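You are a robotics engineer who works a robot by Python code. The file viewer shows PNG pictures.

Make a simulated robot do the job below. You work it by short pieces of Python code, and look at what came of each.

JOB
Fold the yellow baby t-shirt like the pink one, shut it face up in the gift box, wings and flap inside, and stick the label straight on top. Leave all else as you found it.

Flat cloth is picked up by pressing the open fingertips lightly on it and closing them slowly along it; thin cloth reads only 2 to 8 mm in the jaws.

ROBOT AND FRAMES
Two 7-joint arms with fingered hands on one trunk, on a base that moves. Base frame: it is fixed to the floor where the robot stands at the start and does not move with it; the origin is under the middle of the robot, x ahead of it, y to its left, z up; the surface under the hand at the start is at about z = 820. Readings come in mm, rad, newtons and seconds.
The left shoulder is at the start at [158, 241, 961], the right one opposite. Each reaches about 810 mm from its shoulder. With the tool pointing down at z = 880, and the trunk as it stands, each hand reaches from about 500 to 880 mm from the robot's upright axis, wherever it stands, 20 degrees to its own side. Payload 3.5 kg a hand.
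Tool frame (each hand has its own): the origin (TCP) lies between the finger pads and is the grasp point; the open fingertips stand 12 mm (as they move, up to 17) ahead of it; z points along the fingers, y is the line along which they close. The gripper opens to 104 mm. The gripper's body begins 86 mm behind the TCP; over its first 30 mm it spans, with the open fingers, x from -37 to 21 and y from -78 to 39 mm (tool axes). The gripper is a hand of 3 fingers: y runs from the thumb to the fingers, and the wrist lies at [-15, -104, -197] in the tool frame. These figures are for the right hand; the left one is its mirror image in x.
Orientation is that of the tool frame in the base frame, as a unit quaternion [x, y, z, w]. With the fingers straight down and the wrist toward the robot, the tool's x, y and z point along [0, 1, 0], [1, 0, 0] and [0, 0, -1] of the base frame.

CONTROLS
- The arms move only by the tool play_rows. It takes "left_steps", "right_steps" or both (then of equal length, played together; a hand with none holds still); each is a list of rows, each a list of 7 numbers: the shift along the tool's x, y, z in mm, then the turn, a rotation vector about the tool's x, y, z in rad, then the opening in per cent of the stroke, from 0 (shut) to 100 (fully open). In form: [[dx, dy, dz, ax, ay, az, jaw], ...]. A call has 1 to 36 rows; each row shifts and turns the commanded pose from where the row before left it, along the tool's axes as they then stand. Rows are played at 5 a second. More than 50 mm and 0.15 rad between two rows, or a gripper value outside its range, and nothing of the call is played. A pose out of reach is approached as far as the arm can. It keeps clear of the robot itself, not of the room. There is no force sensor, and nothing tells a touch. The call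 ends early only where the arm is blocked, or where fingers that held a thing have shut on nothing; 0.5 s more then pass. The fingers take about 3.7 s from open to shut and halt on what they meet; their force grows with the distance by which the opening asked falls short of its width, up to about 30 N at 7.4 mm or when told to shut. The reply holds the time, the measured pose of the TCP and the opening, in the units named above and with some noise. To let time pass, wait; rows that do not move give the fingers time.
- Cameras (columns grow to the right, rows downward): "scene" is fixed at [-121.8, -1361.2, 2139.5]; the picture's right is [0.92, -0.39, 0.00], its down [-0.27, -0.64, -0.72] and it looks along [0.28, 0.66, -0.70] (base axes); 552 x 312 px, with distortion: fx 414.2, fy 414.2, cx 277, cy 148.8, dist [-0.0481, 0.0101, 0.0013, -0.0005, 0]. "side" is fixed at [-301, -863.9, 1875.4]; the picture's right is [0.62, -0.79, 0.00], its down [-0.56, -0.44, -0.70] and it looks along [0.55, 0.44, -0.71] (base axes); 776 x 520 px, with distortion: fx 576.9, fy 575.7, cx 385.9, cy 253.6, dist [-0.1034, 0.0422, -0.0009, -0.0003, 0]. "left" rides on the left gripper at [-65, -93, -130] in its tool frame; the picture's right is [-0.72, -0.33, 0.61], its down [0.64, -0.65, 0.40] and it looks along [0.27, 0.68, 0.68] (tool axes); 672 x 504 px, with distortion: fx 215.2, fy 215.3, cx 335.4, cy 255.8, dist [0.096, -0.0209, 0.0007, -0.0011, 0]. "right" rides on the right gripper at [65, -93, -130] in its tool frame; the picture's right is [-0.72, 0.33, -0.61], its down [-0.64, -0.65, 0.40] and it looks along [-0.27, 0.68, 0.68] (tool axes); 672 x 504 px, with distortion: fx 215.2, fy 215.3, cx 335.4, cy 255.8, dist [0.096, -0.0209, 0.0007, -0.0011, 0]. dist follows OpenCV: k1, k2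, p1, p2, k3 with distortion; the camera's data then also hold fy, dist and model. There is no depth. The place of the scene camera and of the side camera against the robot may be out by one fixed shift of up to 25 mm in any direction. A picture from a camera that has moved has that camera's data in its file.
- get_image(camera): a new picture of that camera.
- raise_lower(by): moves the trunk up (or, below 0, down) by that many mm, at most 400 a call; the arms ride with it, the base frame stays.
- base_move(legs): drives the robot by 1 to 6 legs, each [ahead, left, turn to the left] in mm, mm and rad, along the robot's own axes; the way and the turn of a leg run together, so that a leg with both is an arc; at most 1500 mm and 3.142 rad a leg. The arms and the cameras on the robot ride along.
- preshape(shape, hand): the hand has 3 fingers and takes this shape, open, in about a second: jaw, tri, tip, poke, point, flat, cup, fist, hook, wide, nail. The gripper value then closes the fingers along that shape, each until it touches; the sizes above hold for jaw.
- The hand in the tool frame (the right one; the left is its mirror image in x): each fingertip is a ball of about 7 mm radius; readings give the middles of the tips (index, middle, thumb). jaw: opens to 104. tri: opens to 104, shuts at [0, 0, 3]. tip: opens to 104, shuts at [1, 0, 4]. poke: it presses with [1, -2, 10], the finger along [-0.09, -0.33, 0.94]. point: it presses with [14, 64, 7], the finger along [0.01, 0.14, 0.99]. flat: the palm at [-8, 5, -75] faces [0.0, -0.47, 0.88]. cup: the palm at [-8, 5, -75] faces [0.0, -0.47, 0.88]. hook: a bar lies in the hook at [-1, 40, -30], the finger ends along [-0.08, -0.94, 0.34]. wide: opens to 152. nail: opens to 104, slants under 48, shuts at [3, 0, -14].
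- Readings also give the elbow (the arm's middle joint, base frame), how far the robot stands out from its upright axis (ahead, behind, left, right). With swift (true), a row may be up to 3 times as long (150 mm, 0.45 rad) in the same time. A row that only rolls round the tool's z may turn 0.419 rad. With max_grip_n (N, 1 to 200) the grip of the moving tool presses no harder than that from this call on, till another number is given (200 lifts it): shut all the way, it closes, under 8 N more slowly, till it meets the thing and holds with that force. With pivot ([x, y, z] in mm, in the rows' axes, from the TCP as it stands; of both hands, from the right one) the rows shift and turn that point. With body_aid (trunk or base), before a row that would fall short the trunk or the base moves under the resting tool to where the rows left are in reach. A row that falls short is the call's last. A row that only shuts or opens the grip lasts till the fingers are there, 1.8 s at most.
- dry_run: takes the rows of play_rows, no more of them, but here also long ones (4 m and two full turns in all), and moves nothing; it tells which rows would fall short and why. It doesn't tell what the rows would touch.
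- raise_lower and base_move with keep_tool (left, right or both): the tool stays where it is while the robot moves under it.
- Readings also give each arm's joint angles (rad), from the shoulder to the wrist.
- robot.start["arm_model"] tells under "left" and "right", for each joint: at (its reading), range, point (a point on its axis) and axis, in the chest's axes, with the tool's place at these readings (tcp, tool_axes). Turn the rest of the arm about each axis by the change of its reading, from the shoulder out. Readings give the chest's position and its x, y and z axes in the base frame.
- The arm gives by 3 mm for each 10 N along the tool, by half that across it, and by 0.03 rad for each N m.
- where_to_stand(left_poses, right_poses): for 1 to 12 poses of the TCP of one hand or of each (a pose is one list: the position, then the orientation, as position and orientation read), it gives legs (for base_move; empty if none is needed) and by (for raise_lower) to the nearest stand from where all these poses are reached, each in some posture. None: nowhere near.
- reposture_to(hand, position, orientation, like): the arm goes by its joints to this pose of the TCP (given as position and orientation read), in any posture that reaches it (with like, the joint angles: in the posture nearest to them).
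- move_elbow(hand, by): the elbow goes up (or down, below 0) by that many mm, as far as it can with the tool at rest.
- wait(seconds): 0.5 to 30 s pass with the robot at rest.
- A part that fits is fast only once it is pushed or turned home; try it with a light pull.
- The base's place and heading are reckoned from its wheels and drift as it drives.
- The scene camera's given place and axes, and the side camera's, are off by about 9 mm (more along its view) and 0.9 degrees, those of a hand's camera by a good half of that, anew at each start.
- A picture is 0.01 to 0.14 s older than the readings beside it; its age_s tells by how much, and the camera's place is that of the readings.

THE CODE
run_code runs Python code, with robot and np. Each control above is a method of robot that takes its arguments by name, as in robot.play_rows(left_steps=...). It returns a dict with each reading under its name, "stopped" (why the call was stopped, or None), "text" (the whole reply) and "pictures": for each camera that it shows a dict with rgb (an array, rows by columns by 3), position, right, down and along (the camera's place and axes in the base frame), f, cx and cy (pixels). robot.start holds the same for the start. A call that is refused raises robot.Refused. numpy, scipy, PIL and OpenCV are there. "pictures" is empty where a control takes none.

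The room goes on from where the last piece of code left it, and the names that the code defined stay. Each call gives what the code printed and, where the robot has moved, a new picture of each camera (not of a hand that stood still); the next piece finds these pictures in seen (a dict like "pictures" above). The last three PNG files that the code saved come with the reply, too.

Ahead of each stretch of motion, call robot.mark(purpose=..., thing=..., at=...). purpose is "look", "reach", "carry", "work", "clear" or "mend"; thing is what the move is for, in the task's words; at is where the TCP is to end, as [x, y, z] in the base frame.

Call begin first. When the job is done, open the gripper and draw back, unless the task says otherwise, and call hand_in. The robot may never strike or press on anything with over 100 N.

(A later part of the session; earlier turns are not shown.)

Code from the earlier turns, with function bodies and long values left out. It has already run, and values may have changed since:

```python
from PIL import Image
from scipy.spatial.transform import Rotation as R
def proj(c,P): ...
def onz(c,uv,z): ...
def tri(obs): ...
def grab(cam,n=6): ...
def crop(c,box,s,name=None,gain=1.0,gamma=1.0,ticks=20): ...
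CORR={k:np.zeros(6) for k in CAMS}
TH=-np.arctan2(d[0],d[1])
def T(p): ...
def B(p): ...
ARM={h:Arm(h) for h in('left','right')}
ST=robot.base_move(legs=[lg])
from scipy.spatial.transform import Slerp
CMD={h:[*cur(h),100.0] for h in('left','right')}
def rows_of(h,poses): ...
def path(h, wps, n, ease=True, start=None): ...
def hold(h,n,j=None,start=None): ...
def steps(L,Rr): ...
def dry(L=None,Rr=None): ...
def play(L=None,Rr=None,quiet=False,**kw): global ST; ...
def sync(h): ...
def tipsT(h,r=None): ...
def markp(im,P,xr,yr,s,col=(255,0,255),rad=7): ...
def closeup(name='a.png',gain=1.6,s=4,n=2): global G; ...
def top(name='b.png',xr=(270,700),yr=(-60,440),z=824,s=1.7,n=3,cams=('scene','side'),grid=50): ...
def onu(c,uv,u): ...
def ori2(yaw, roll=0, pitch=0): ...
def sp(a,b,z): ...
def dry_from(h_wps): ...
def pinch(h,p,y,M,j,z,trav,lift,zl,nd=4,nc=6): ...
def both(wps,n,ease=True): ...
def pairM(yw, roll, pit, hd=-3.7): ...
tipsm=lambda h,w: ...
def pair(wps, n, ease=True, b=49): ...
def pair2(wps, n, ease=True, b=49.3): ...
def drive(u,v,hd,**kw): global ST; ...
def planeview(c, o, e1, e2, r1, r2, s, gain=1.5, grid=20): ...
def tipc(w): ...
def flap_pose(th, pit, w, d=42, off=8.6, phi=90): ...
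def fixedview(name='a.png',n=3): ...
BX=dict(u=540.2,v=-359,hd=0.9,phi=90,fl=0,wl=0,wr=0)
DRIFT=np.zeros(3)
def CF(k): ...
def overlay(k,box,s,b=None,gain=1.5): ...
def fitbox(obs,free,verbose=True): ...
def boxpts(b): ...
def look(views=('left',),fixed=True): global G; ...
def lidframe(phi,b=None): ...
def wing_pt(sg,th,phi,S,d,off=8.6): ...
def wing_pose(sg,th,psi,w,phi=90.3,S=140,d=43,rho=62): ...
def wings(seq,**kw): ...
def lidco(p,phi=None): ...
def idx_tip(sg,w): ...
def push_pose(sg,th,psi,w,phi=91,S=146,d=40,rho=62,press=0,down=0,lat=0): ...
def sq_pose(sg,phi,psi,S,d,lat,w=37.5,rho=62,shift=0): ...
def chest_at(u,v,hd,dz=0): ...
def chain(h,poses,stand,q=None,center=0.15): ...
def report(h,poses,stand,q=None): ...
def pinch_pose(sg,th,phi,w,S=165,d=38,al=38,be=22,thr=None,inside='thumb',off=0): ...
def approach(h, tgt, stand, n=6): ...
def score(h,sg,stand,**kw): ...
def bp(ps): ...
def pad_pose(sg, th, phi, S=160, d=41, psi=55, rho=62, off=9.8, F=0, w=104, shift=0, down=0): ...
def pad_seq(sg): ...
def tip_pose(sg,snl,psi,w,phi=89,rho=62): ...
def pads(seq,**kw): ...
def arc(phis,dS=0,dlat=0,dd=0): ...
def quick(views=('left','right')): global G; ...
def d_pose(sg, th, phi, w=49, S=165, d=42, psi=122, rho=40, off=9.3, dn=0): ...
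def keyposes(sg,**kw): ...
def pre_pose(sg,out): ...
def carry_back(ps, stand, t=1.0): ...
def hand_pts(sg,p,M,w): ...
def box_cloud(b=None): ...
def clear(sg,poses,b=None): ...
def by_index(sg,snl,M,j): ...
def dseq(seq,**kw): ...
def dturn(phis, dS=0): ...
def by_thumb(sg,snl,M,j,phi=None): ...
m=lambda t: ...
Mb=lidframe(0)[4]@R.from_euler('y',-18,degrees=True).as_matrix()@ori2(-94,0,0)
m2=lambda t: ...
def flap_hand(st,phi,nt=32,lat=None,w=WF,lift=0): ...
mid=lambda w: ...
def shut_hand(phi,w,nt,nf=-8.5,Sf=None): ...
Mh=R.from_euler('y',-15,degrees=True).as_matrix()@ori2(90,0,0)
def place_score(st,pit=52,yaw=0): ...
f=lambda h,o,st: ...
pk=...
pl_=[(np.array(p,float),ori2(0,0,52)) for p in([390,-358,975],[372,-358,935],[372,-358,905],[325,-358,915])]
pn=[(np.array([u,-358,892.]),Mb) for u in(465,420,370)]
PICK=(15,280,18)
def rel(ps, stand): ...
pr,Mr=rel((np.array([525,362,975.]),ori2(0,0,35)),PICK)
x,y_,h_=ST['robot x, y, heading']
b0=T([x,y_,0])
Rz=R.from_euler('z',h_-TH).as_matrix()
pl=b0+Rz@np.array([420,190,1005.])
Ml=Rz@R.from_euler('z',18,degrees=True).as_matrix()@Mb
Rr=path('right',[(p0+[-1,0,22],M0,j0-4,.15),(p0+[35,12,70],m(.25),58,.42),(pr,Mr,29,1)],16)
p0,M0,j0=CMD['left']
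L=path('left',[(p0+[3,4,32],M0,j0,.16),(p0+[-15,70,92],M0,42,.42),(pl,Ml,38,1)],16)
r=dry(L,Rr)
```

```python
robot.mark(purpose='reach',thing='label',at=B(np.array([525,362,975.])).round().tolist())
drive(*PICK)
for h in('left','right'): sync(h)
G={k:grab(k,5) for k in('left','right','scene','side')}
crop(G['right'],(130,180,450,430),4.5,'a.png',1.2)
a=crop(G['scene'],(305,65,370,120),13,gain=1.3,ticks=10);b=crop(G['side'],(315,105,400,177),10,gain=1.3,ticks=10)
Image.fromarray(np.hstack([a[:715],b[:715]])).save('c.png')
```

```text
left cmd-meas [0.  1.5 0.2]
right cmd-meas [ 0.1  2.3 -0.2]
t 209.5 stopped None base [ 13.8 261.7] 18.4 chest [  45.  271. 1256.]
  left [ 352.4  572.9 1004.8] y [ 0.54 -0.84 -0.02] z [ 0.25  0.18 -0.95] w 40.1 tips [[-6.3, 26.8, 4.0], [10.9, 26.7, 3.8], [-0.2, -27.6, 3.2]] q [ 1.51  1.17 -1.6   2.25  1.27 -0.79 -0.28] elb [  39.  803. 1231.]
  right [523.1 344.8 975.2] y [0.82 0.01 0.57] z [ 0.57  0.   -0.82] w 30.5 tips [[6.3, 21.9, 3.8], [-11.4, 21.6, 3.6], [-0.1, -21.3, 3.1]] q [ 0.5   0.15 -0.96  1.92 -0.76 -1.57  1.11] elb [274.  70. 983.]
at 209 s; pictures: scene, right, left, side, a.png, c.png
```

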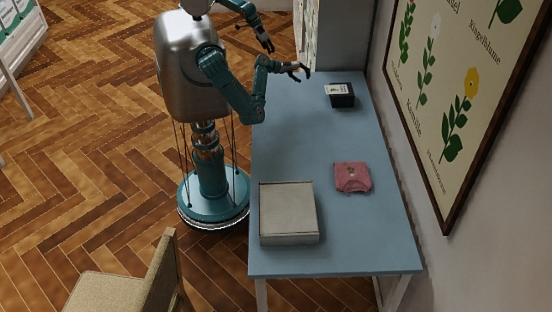

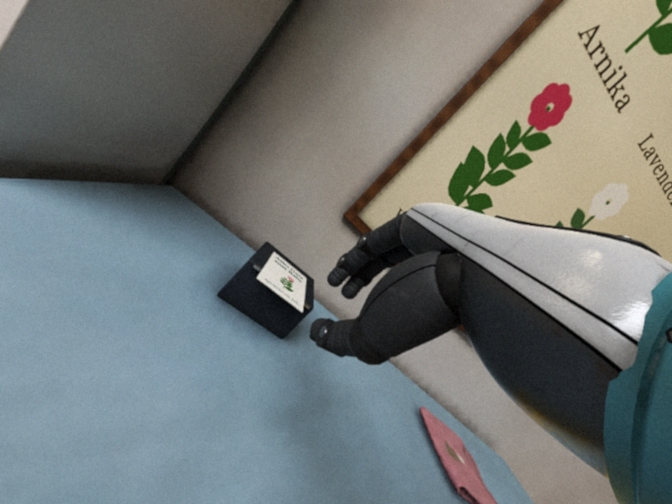

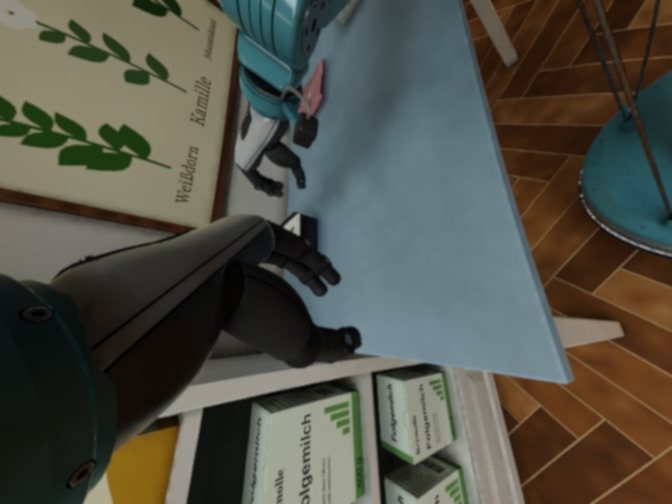

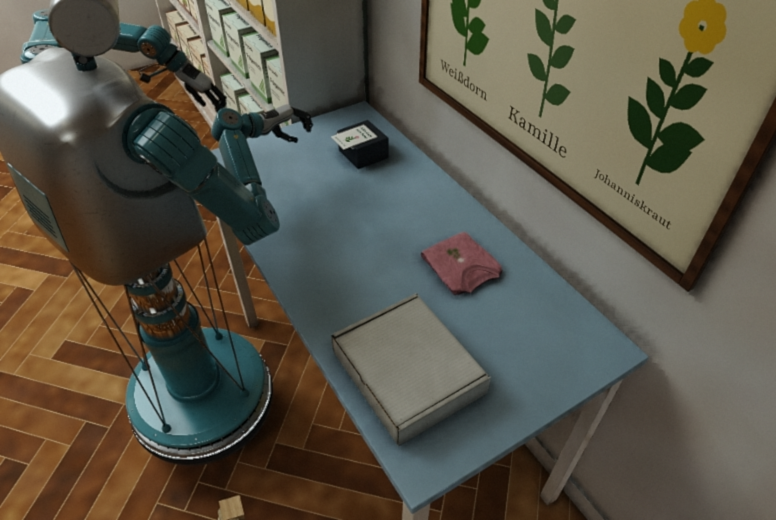

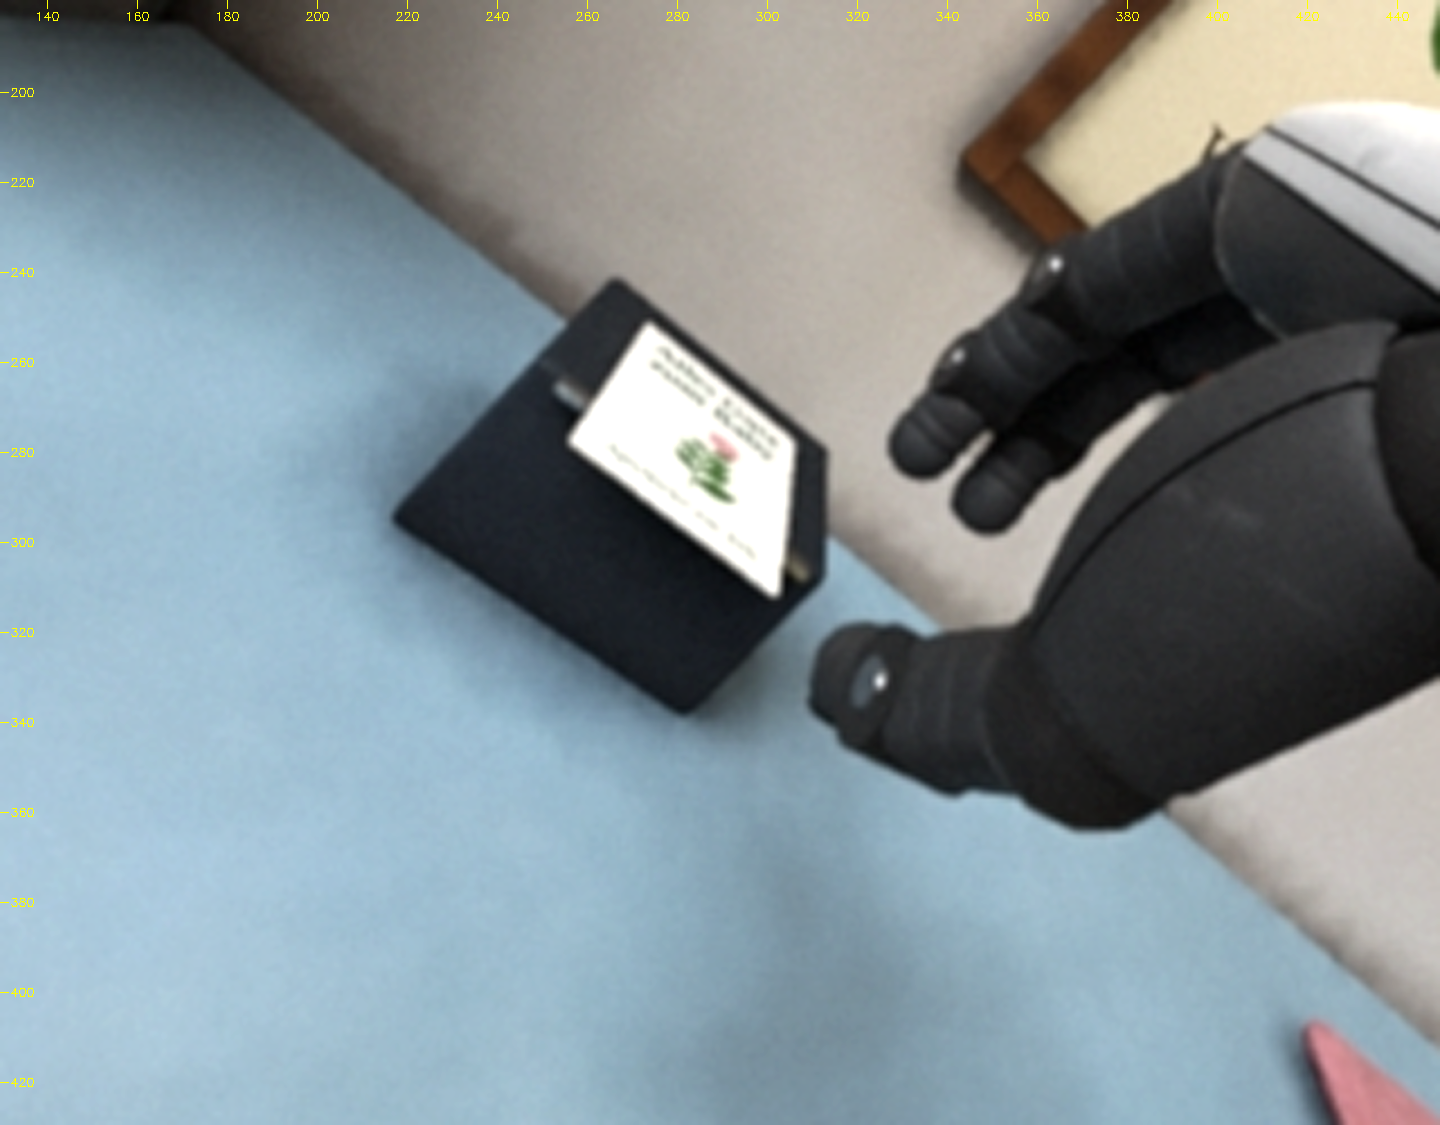

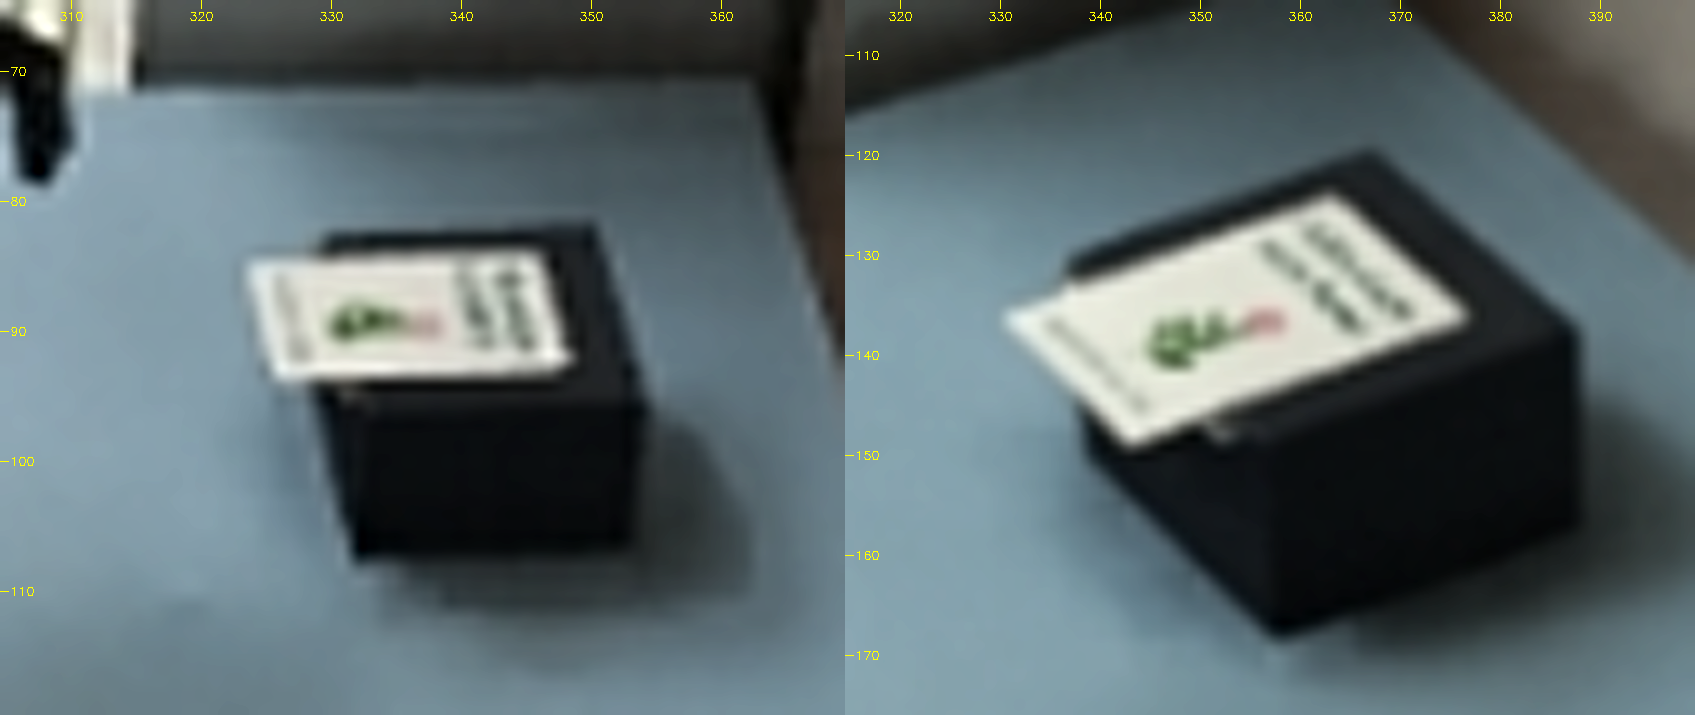

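```python
c1=CF('right'); C1={k:(v.copy() if hasattr(v,'copy') else v) for k,v in c1.items()}
U1={'NL':(255.7,277.3),'NR':(302.7,312.7),'FR':(306.3,277),'FL':(273.7,250.5)}
US={'NL':(330.3,136.3),'NR':(343,149.8),'FR':(377.2,136.3),'FL':(363,123.5)}
UC={'NL':(323.4,84.6),'NR':(325.7,93.9),'FR':(349,93),'FL':(346,83.7)}
for k in U1:
    print(k,'hand@894.5',np.round(onz(c1,U1[k],894.5),1),'fixed',[np.round(x,1) for x in tri([(CF('side'),US[k]),(CF('scene'),UC[k])])],'side@894.5',np.round(onz(CF('side'),US[k],894.5),1))
for uv,z in(((216.5,294.5),820),((281.7,338.5),820),((266.5,241),892),((313.5,279.7),892),((251.5,260),892),((312.5,306),892),((253,265),892),((308.5,308),892)): print(uv,np.round(onz(c1,uv,z),1))
for uv,z in(((358,168.5),820),((388,157),820),((338.7,150.5),820),((388,137.5),892),((367,119.3),892)): print('side',uv,np.round(onz(CF('side'),uv,z),1))
print(DRIFT,c1['position'].round(1),CORR['right'])
print('hand seen by fixed',proj(CF('side'),tipsT('right')).round(1).tolist(),proj(CF('scene'),tipsT('right')).round(1).tolist())
print('own tips',proj(c1,tipsT('right')).round(1).tolist())
a=crop(G['scene'],(280,50,320,90),18,gain=1.3,ticks=5);b=crop(G['side'],(265,100,325,150),14.4,gain=1.3,ticks=5)
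Image.fromarray(np.hstack([a[:715],b[:715]])).save('c.png')
```

```text
NL hand@894.5 [635.4 394.5 894.5] fixed [array([631.2, 399.7, 898.2]), array([0.6, 0.6])] side@894.5 [633.1 403.7 894.5]
NR hand@894.5 [636.3 317.  894.5] fixed [array([635.9, 330.2, 890.2]), array([1.1, 1.1])] side@894.5 [632.6 323.1 894.5]
FR hand@894.5 [758.3 318.6 894.5] fixed [array([754.1, 335.6, 890.1]), array([0.1, 0.1])] side@894.5 [750.8 329.8 894.5]
FL hand@894.5 [756.7 395.9 894.5] fixed [array([750. , 413.2, 892.9]), array([0.5, 0.5])] side@894.5 [749.2 411.9 894.5]
(216.5, 294.5) [673.  414.9 820. ]
(281.7, 338.5) [674.8 297.2 820. ]
(266.5, 241) [779.7 416.  892. ]
(313.5, 279.7) [781.1 298.4 892. ]
(251.5, 260) [673.6 412.4 892. ]
(312.5, 306) [678.6 298.1 892. ]
(253, 265) [663.9 406.5 892. ]
(308.5, 308) [664.1 305.7 892. ]
side (358, 168.5) [671.3 310.3 820. ]
side (388, 157) [777.  312.3 820. ]
side (338.7, 150.5) [665.5 421.9 820. ]
side (388, 137.5) [776.6 310.7 892. ]
side (367, 119.3) [773.1 429.3 892. ]
[0. 0. 0.] [ 375.3  411.7 1025.3] [-4.71873752e+00 -4.57189831e-01  2.94580726e+00 -1.04223038e-02
 -1.34466251e-03  6.23227538e-03]
hand seen by fixed [[307.5, 127.9], [310.2, 130.9], [297.6, 140.4]] [[307.7, 76.3], [307.9, 78.4], [300.3, 81.3]]
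own tips [[337.1, 277.9], [351.8, 290.8], [324.4, 327.3]]
at 209 s; pictures: c.png
```

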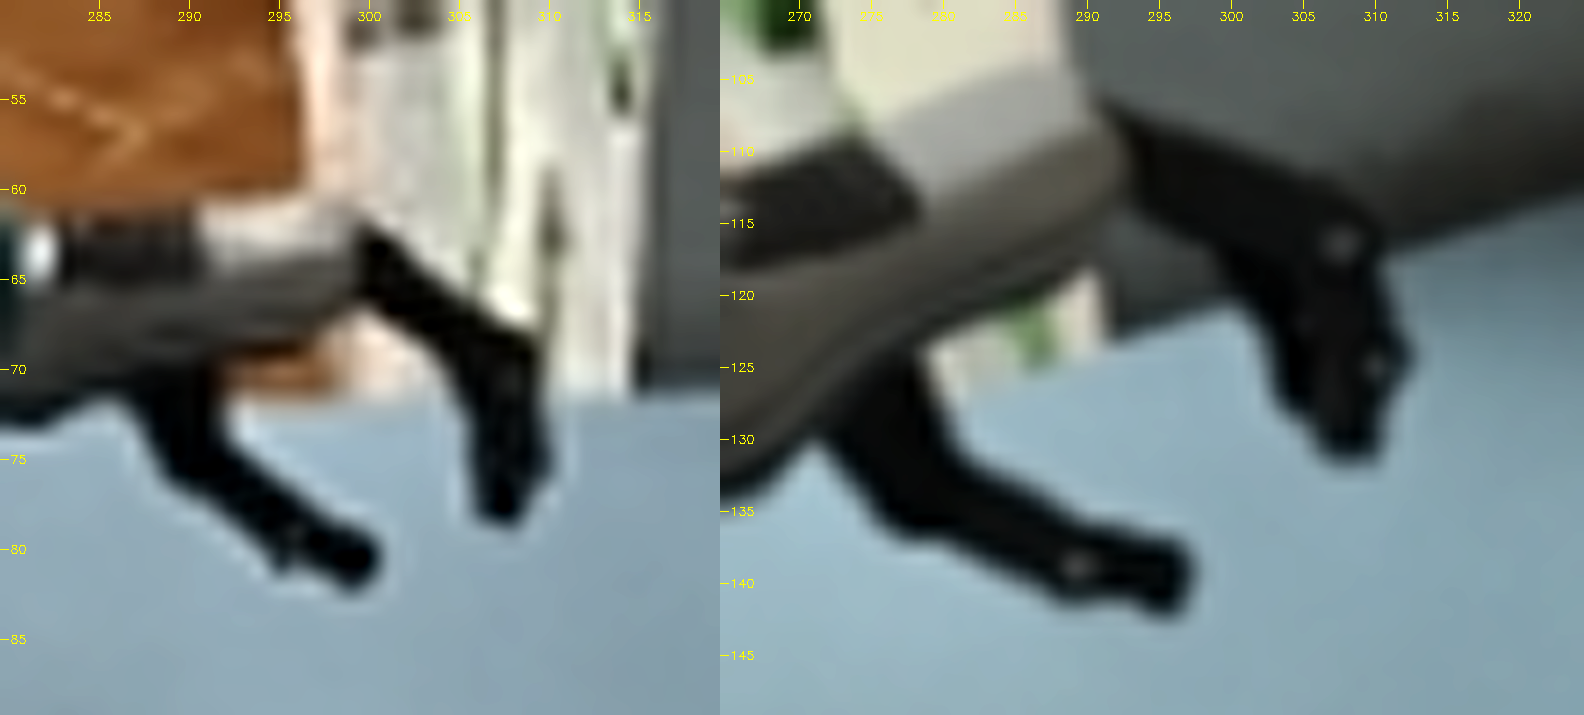

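```python
ML=ori2(0.7,0,59)
Rr=path('right',[([608,358,901],ML,29)],10)
r=dry(None,Rr)
dry_from({'right':[(np.array(p,float),ML,29) for p in([608,358,901],[648,358,898],[662,358,952],[600,358,1000])]})
if 'every row is in reach' in r['text']:
    robot.mark(purpose='reach',thing='label',at=B(np.array([648,358,898.])).round().tolist())
    play(None,Rr)
    G={k:grab(k,5) for k in('left','right','scene','side')}
    crop(G['right'],(200,200,420,400),6,'a.png',1.2)
    a=crop(G['scene'],(285,65,365,120),12,gain=1.3,ticks=10);b=crop(G['side'],(280,105,400,177),9.2,gain=1.3,ticks=10)
    Image.fromarray(np.hstack([a[:655],b[:655]])).save('c.png')
    crop(G['left'],(220,120,400,300),6,'b.png',1.8)
```

```text
right_steps 10 max step 14.1 0.052
every row is in reach
right fingertips at the last pose, as now bent (base frame): [[712.0, 118.0, 918.0], [706.0, 102.0, 918.0], [688.0, 121.0, 881.0]]
every row is in reach
right fingertips at the last pose, as now bent (base frame): [[704.0, 121.0, 1017.0], [698.0, 105.0, 1017.0], [680.0, 123.0, 979.0]]
right err [-0.3  0.5 -0.2] [ 0.3 -0.1  0. ]
t 211.8 stopped None base [ 13.7 262. ] 18.4 chest [  45.  271. 1256.]
  left [ 352.5  573.2 1004.8] y [ 0.54 -0.84 -0.02] z [ 0.25  0.18 -0.95] w 40.1 tips [[-6.3, 26.8, 4.0], [10.9, 26.7, 3.8], [-0.2, -27.6, 3.2]] q [ 1.51  1.17 -1.6   2.25  1.27 -0.79 -0.28] elb [  40.  804. 1231.]
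  right [607.7 358.5 900.8] y [0.51 0.   0.86] z [ 0.86  0.01 -0.51] w 30.5 tips [[6.3, 21.9, 3.8], [-11.4, 21.6, 3.6], [-0.1, -21.3, 3.1]] q [ 0.58  0.11 -1.1   1.2  -1.26 -1.27  1.82] elb [287.  91. 993.]
at 212 s; pictures: scene, right, side, a.png, b.png
```

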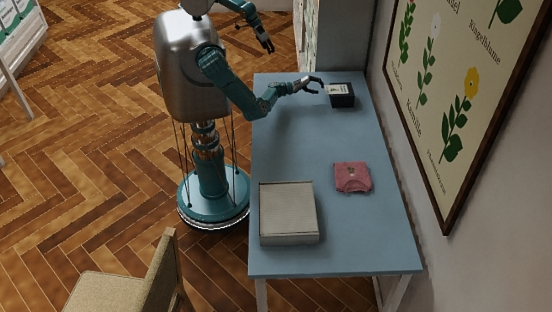

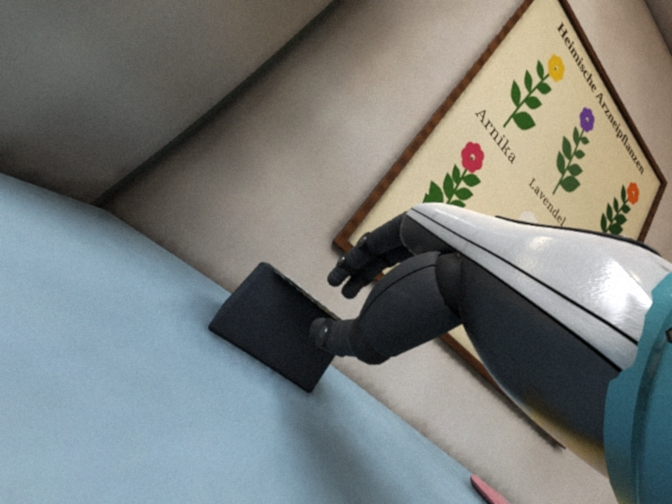

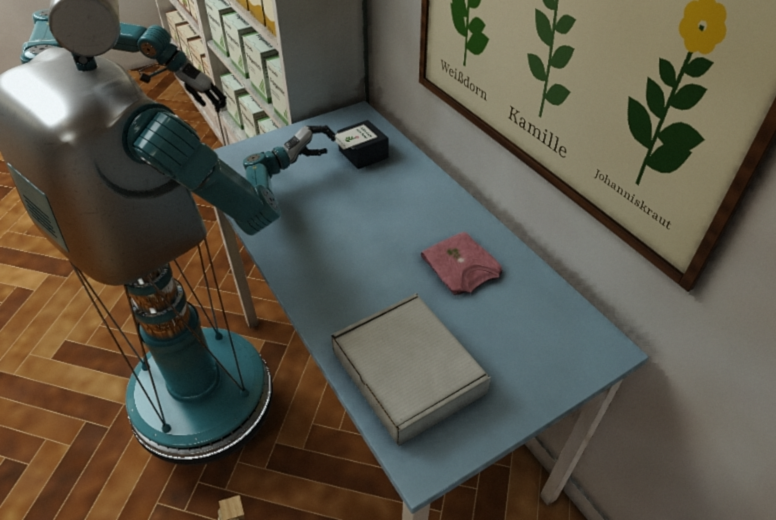

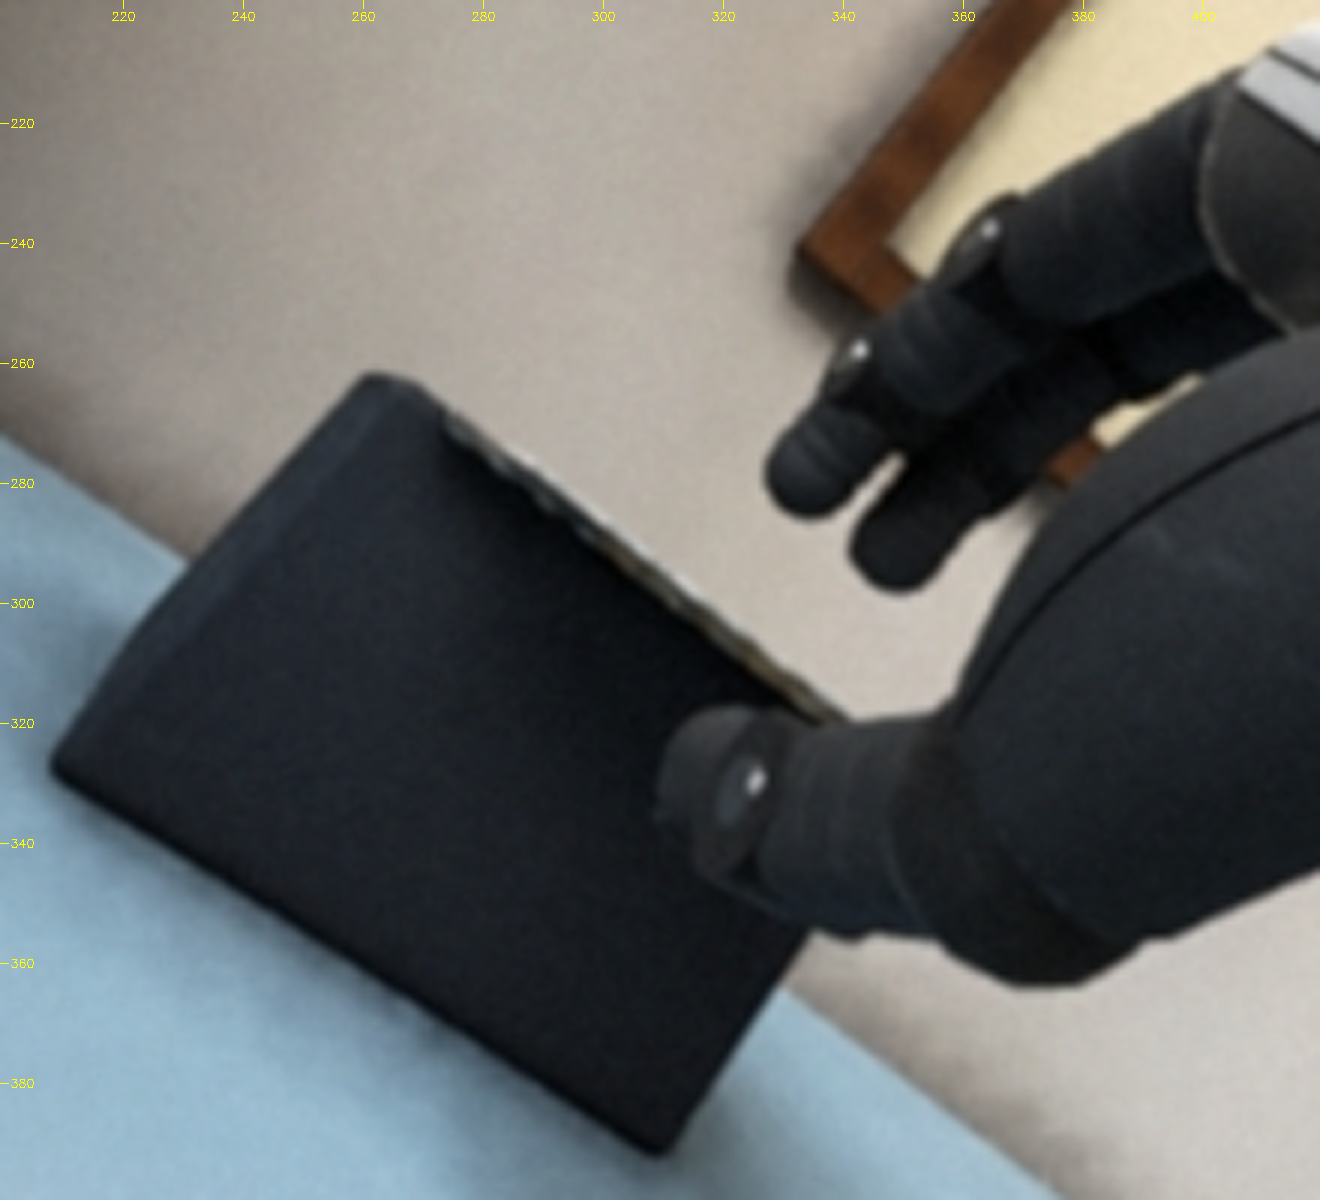

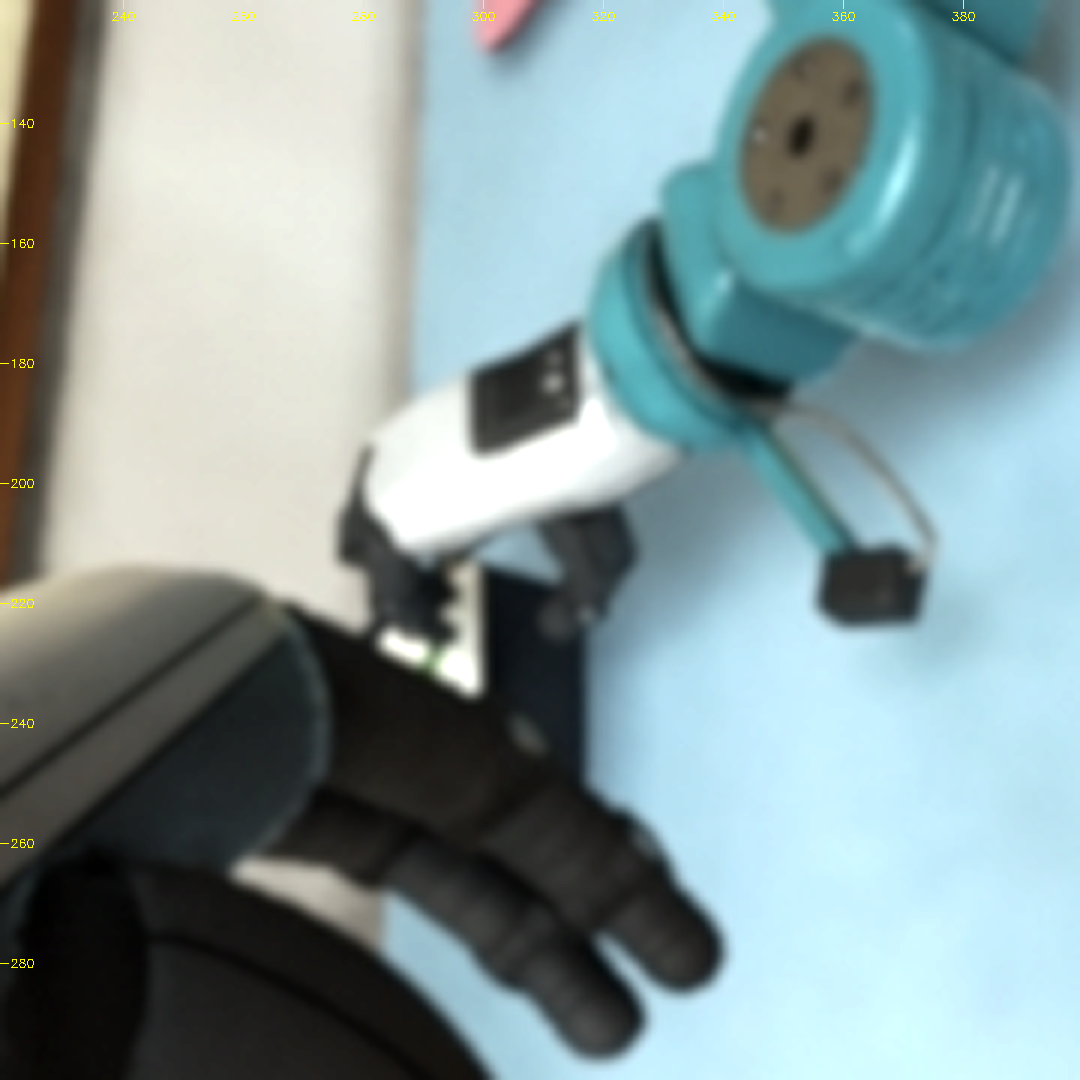

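```python
c2=CF('right'); print(c2['position'].round(1))
for a,b in(((216.5,294.5),(208,327)),((281.7,338.5),(310,392))): print([np.round(x,1) for x in tri([(C1,a),(c2,b)])],np.round(onz(c2,b,820),1))
for uv in((286,276),(312,296),(335,314)): print(uv,np.round(onu(c2,uv,636),1))
for p in([636,394.5,894],[636,317,894],[757,396,894],[664,406,891]): print(p,proj(c2,np.array(p,float)).round(1))
c3=CF('left'); print('left cam NL,NR',[np.round(onz(c3,uv,894),1) for uv in((300,235),(300,213))],[np.round(x,1) for x in tri([(C1,U1['NL']),(c3,(300,235))])],[np.round(x,1) for x in tri([(C1,U1['NR']),(c3,(300,213))])],proj(c3,tipsT('right')).round(1).tolist())
```

```text
[452.  424.2 886.8]
[array([669.7, 415. , 822.3]), array([0.2, 0.2])] [677.6 414.8 820. ]
[array([672.1, 298.5, 822.1]), array([0.2, 0.2])] [679.5 294.5 820. ]
(286, 276) [636.  397.2 893.4]
(312, 296) [636.  368.6 893.8]
(335, 314) [636.  341.2 894.1]
[636, 394.5, 894] [[289.  277.5]]
[636, 317, 894] [[353.8 329.5]]
[757, 396, 894] [[274.5 270.7]]
[664, 406, 891] [[272.8 270.5]]
left cam NL,NR [array([625.3, 384.8, 894. ]), array([628. , 325.9, 894. ])] [array([602.5, 396.7, 908.5]), array([2.3, 2.3])] [array([651.5, 311.2, 884.4]), array([2.3, 2.3])] [[291.5, 224.1], [291.9, 217.1], [310.7, 222.0]]
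at 212 s; pictures: none, as the robot has not moved
```

```python
pg=np.array([647.5,356.5,897.5])
Rr=path('right',[(pg,ML,29)],5)
Rr+=[(pg,ML,j) for j in(23.5,18,12.5,7,1.5,0,0)]
r=dry(None,Rr)
if 'every row is in reach' in r['text']:
    robot.mark(purpose='reach',thing='label',at=B(pg).round().tolist())
    play(None,Rr,max_grip_n=10)
    def lab_look(sc=(285,65,365,120),sd=(280,105,400,177)):
        global G
        G={k:grab(k,4) for k in('left','right','scene','side')}
        crop(G['right'],(200,200,420,400),6,'a.png',1.2)
        a=crop(G['scene'],sc,12,gain=1.3,ticks=10);b=crop(G['side'],sd,9.2,gain=1.3,ticks=10); hh=min(len(a),len(b))
        Image.fromarray(np.hstack([a[:hh],b[:hh]])).save('c.png')
    lab_look()
```

```text
right_steps 12 max step 9.8 0.0
every row is in reach
right fingertips at the last pose, as now bent (base frame): [[748.0, 103.0, 914.0], [742.0, 87.0, 914.0], [724.0, 105.0, 877.0]]
right err [-0.7  0.7  0.3] [ 0.4 -0.1 -0.1]
t 217.4 stopped None base [ 13.7 262. ] 18.4 chest [  45.  271. 1256.]
  left [ 352.5  573.1 1004.8] y [ 0.54 -0.84 -0.02] z [ 0.25  0.18 -0.95] w 40.1 tips [[-6.3, 26.8, 4.0], [10.9, 26.7, 3.8], [-0.2, -27.6, 3.2]] q [ 1.51  1.17 -1.6   2.25  1.27 -0.79 -0.28] elb [  39.  804. 1231.]
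  right [646.8 357.2 897.8] y [ 0.51 -0.    0.86] z [ 0.86  0.01 -0.51] w 9.6 tips [[6.6, 9.4, 3.1], [-10.7, 10.2, 2.6], [0.8, -5.3, 0.3]] q [ 0.66  0.08 -1.07  1.03 -1.25 -1.19  1.91] elb [ 303.  106. 1006.]
at 217 s; pictures: scene, right, side, a.png
```

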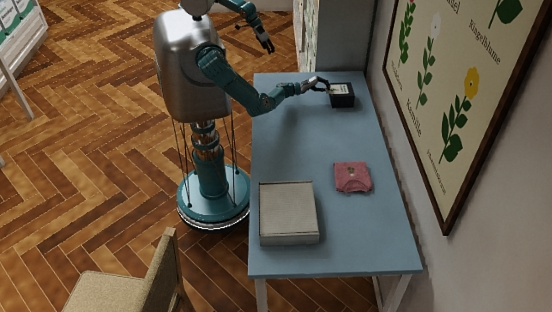

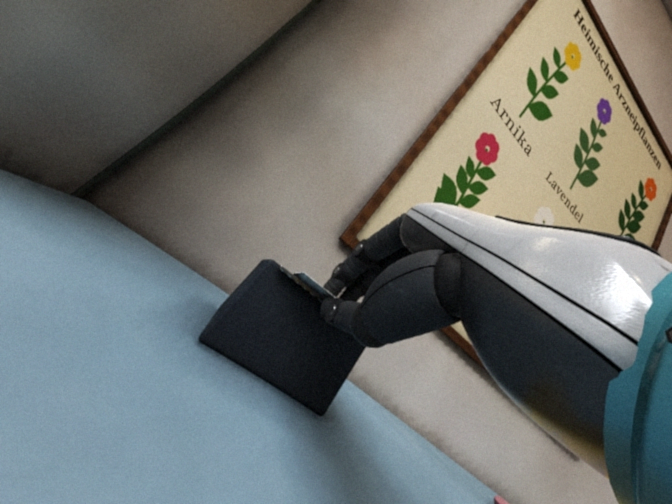

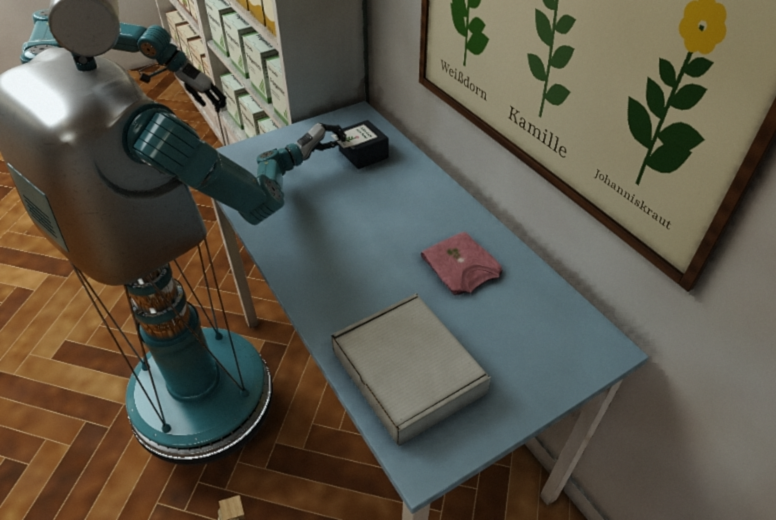

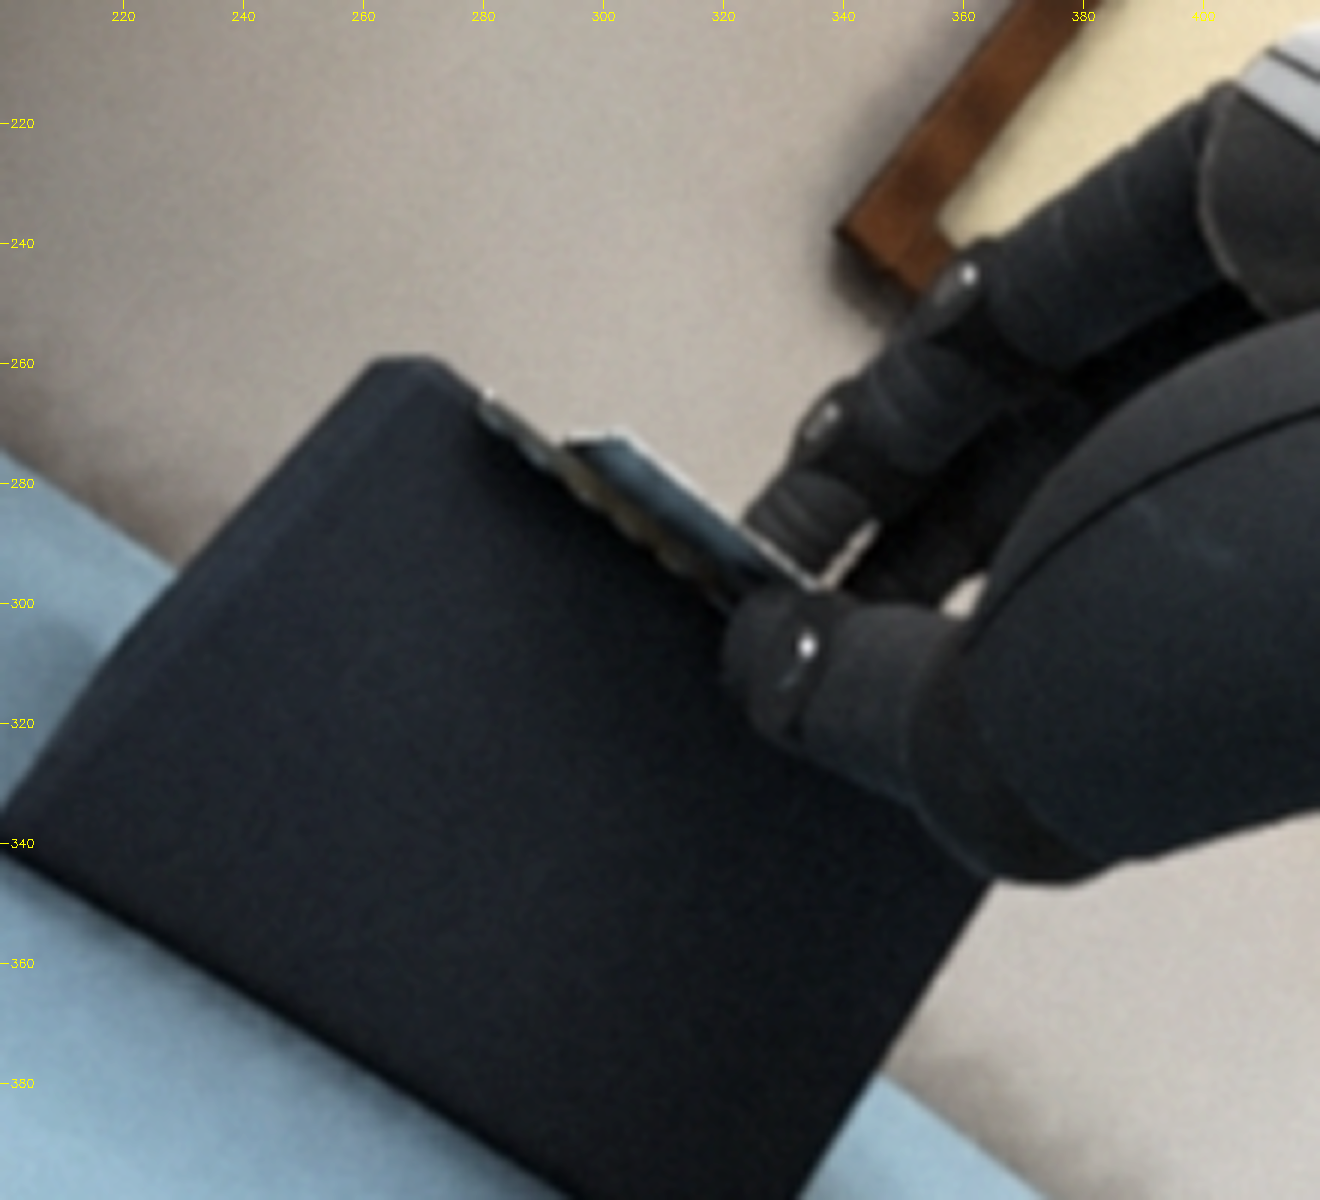

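```python
def lab_look(sc=(295,62,365,117),sd=(295,100,395,177)):
    global G
    G={k:grab(k,4) for k in('left','right','scene','side')}
    crop(G['right'],(200,200,420,400),5,'a.png',1.2)
    a=crop(G['scene'],sc,11,gain=1.3,ticks=10);b=crop(G['side'],sd,8,gain=1.3,ticks=10); hh=min(len(a),len(b))
    Image.fromarray(np.hstack([a[:hh],b[:hh]])).save('c.png')
Rr=path('right',[(pg+[3,0,15],ML,0),(pg+[7,0,35],ML,0)],7)
robot.mark(purpose='work',thing='label',at=B(Rr[-1][0]).round().tolist())
play(None,Rr)
lab_look()
crop(G['left'],(250,170,350,270),9,'b.png',1.8)
```

```text
right err [-0.1  0.5  0.1] [ 0.2  0.  -0.1]
t 219.3 stopped None base [ 13.7 262. ] 18.4 chest [  45.  271. 1256.]
  left [ 352.5  573.2 1004.8] y [ 0.54 -0.84 -0.02] z [ 0.25  0.18 -0.95] w 40.1 tips [[-6.3, 26.8, 4.0], [10.9, 26.7, 3.8], [-0.2, -27.6, 3.2]] q [ 1.51  1.17 -1.6   2.24  1.27 -0.79 -0.28] elb [  39.  804. 1231.]
  right [654.4 357.  932.6] y [0.52 0.   0.86] z [ 0.86  0.01 -0.52] w 6.0 tips [[6.3, 7.3, 2.8], [-11.0, 8.8, 3.7], [-0.4, -3.9, 1.3]] q [ 0.68  0.12 -1.06  1.17 -1.17 -1.2   1.78] elb [ 314.   94. 1011.]
at 219 s; pictures: scene, right, side, a.png, c.png, b.png
```

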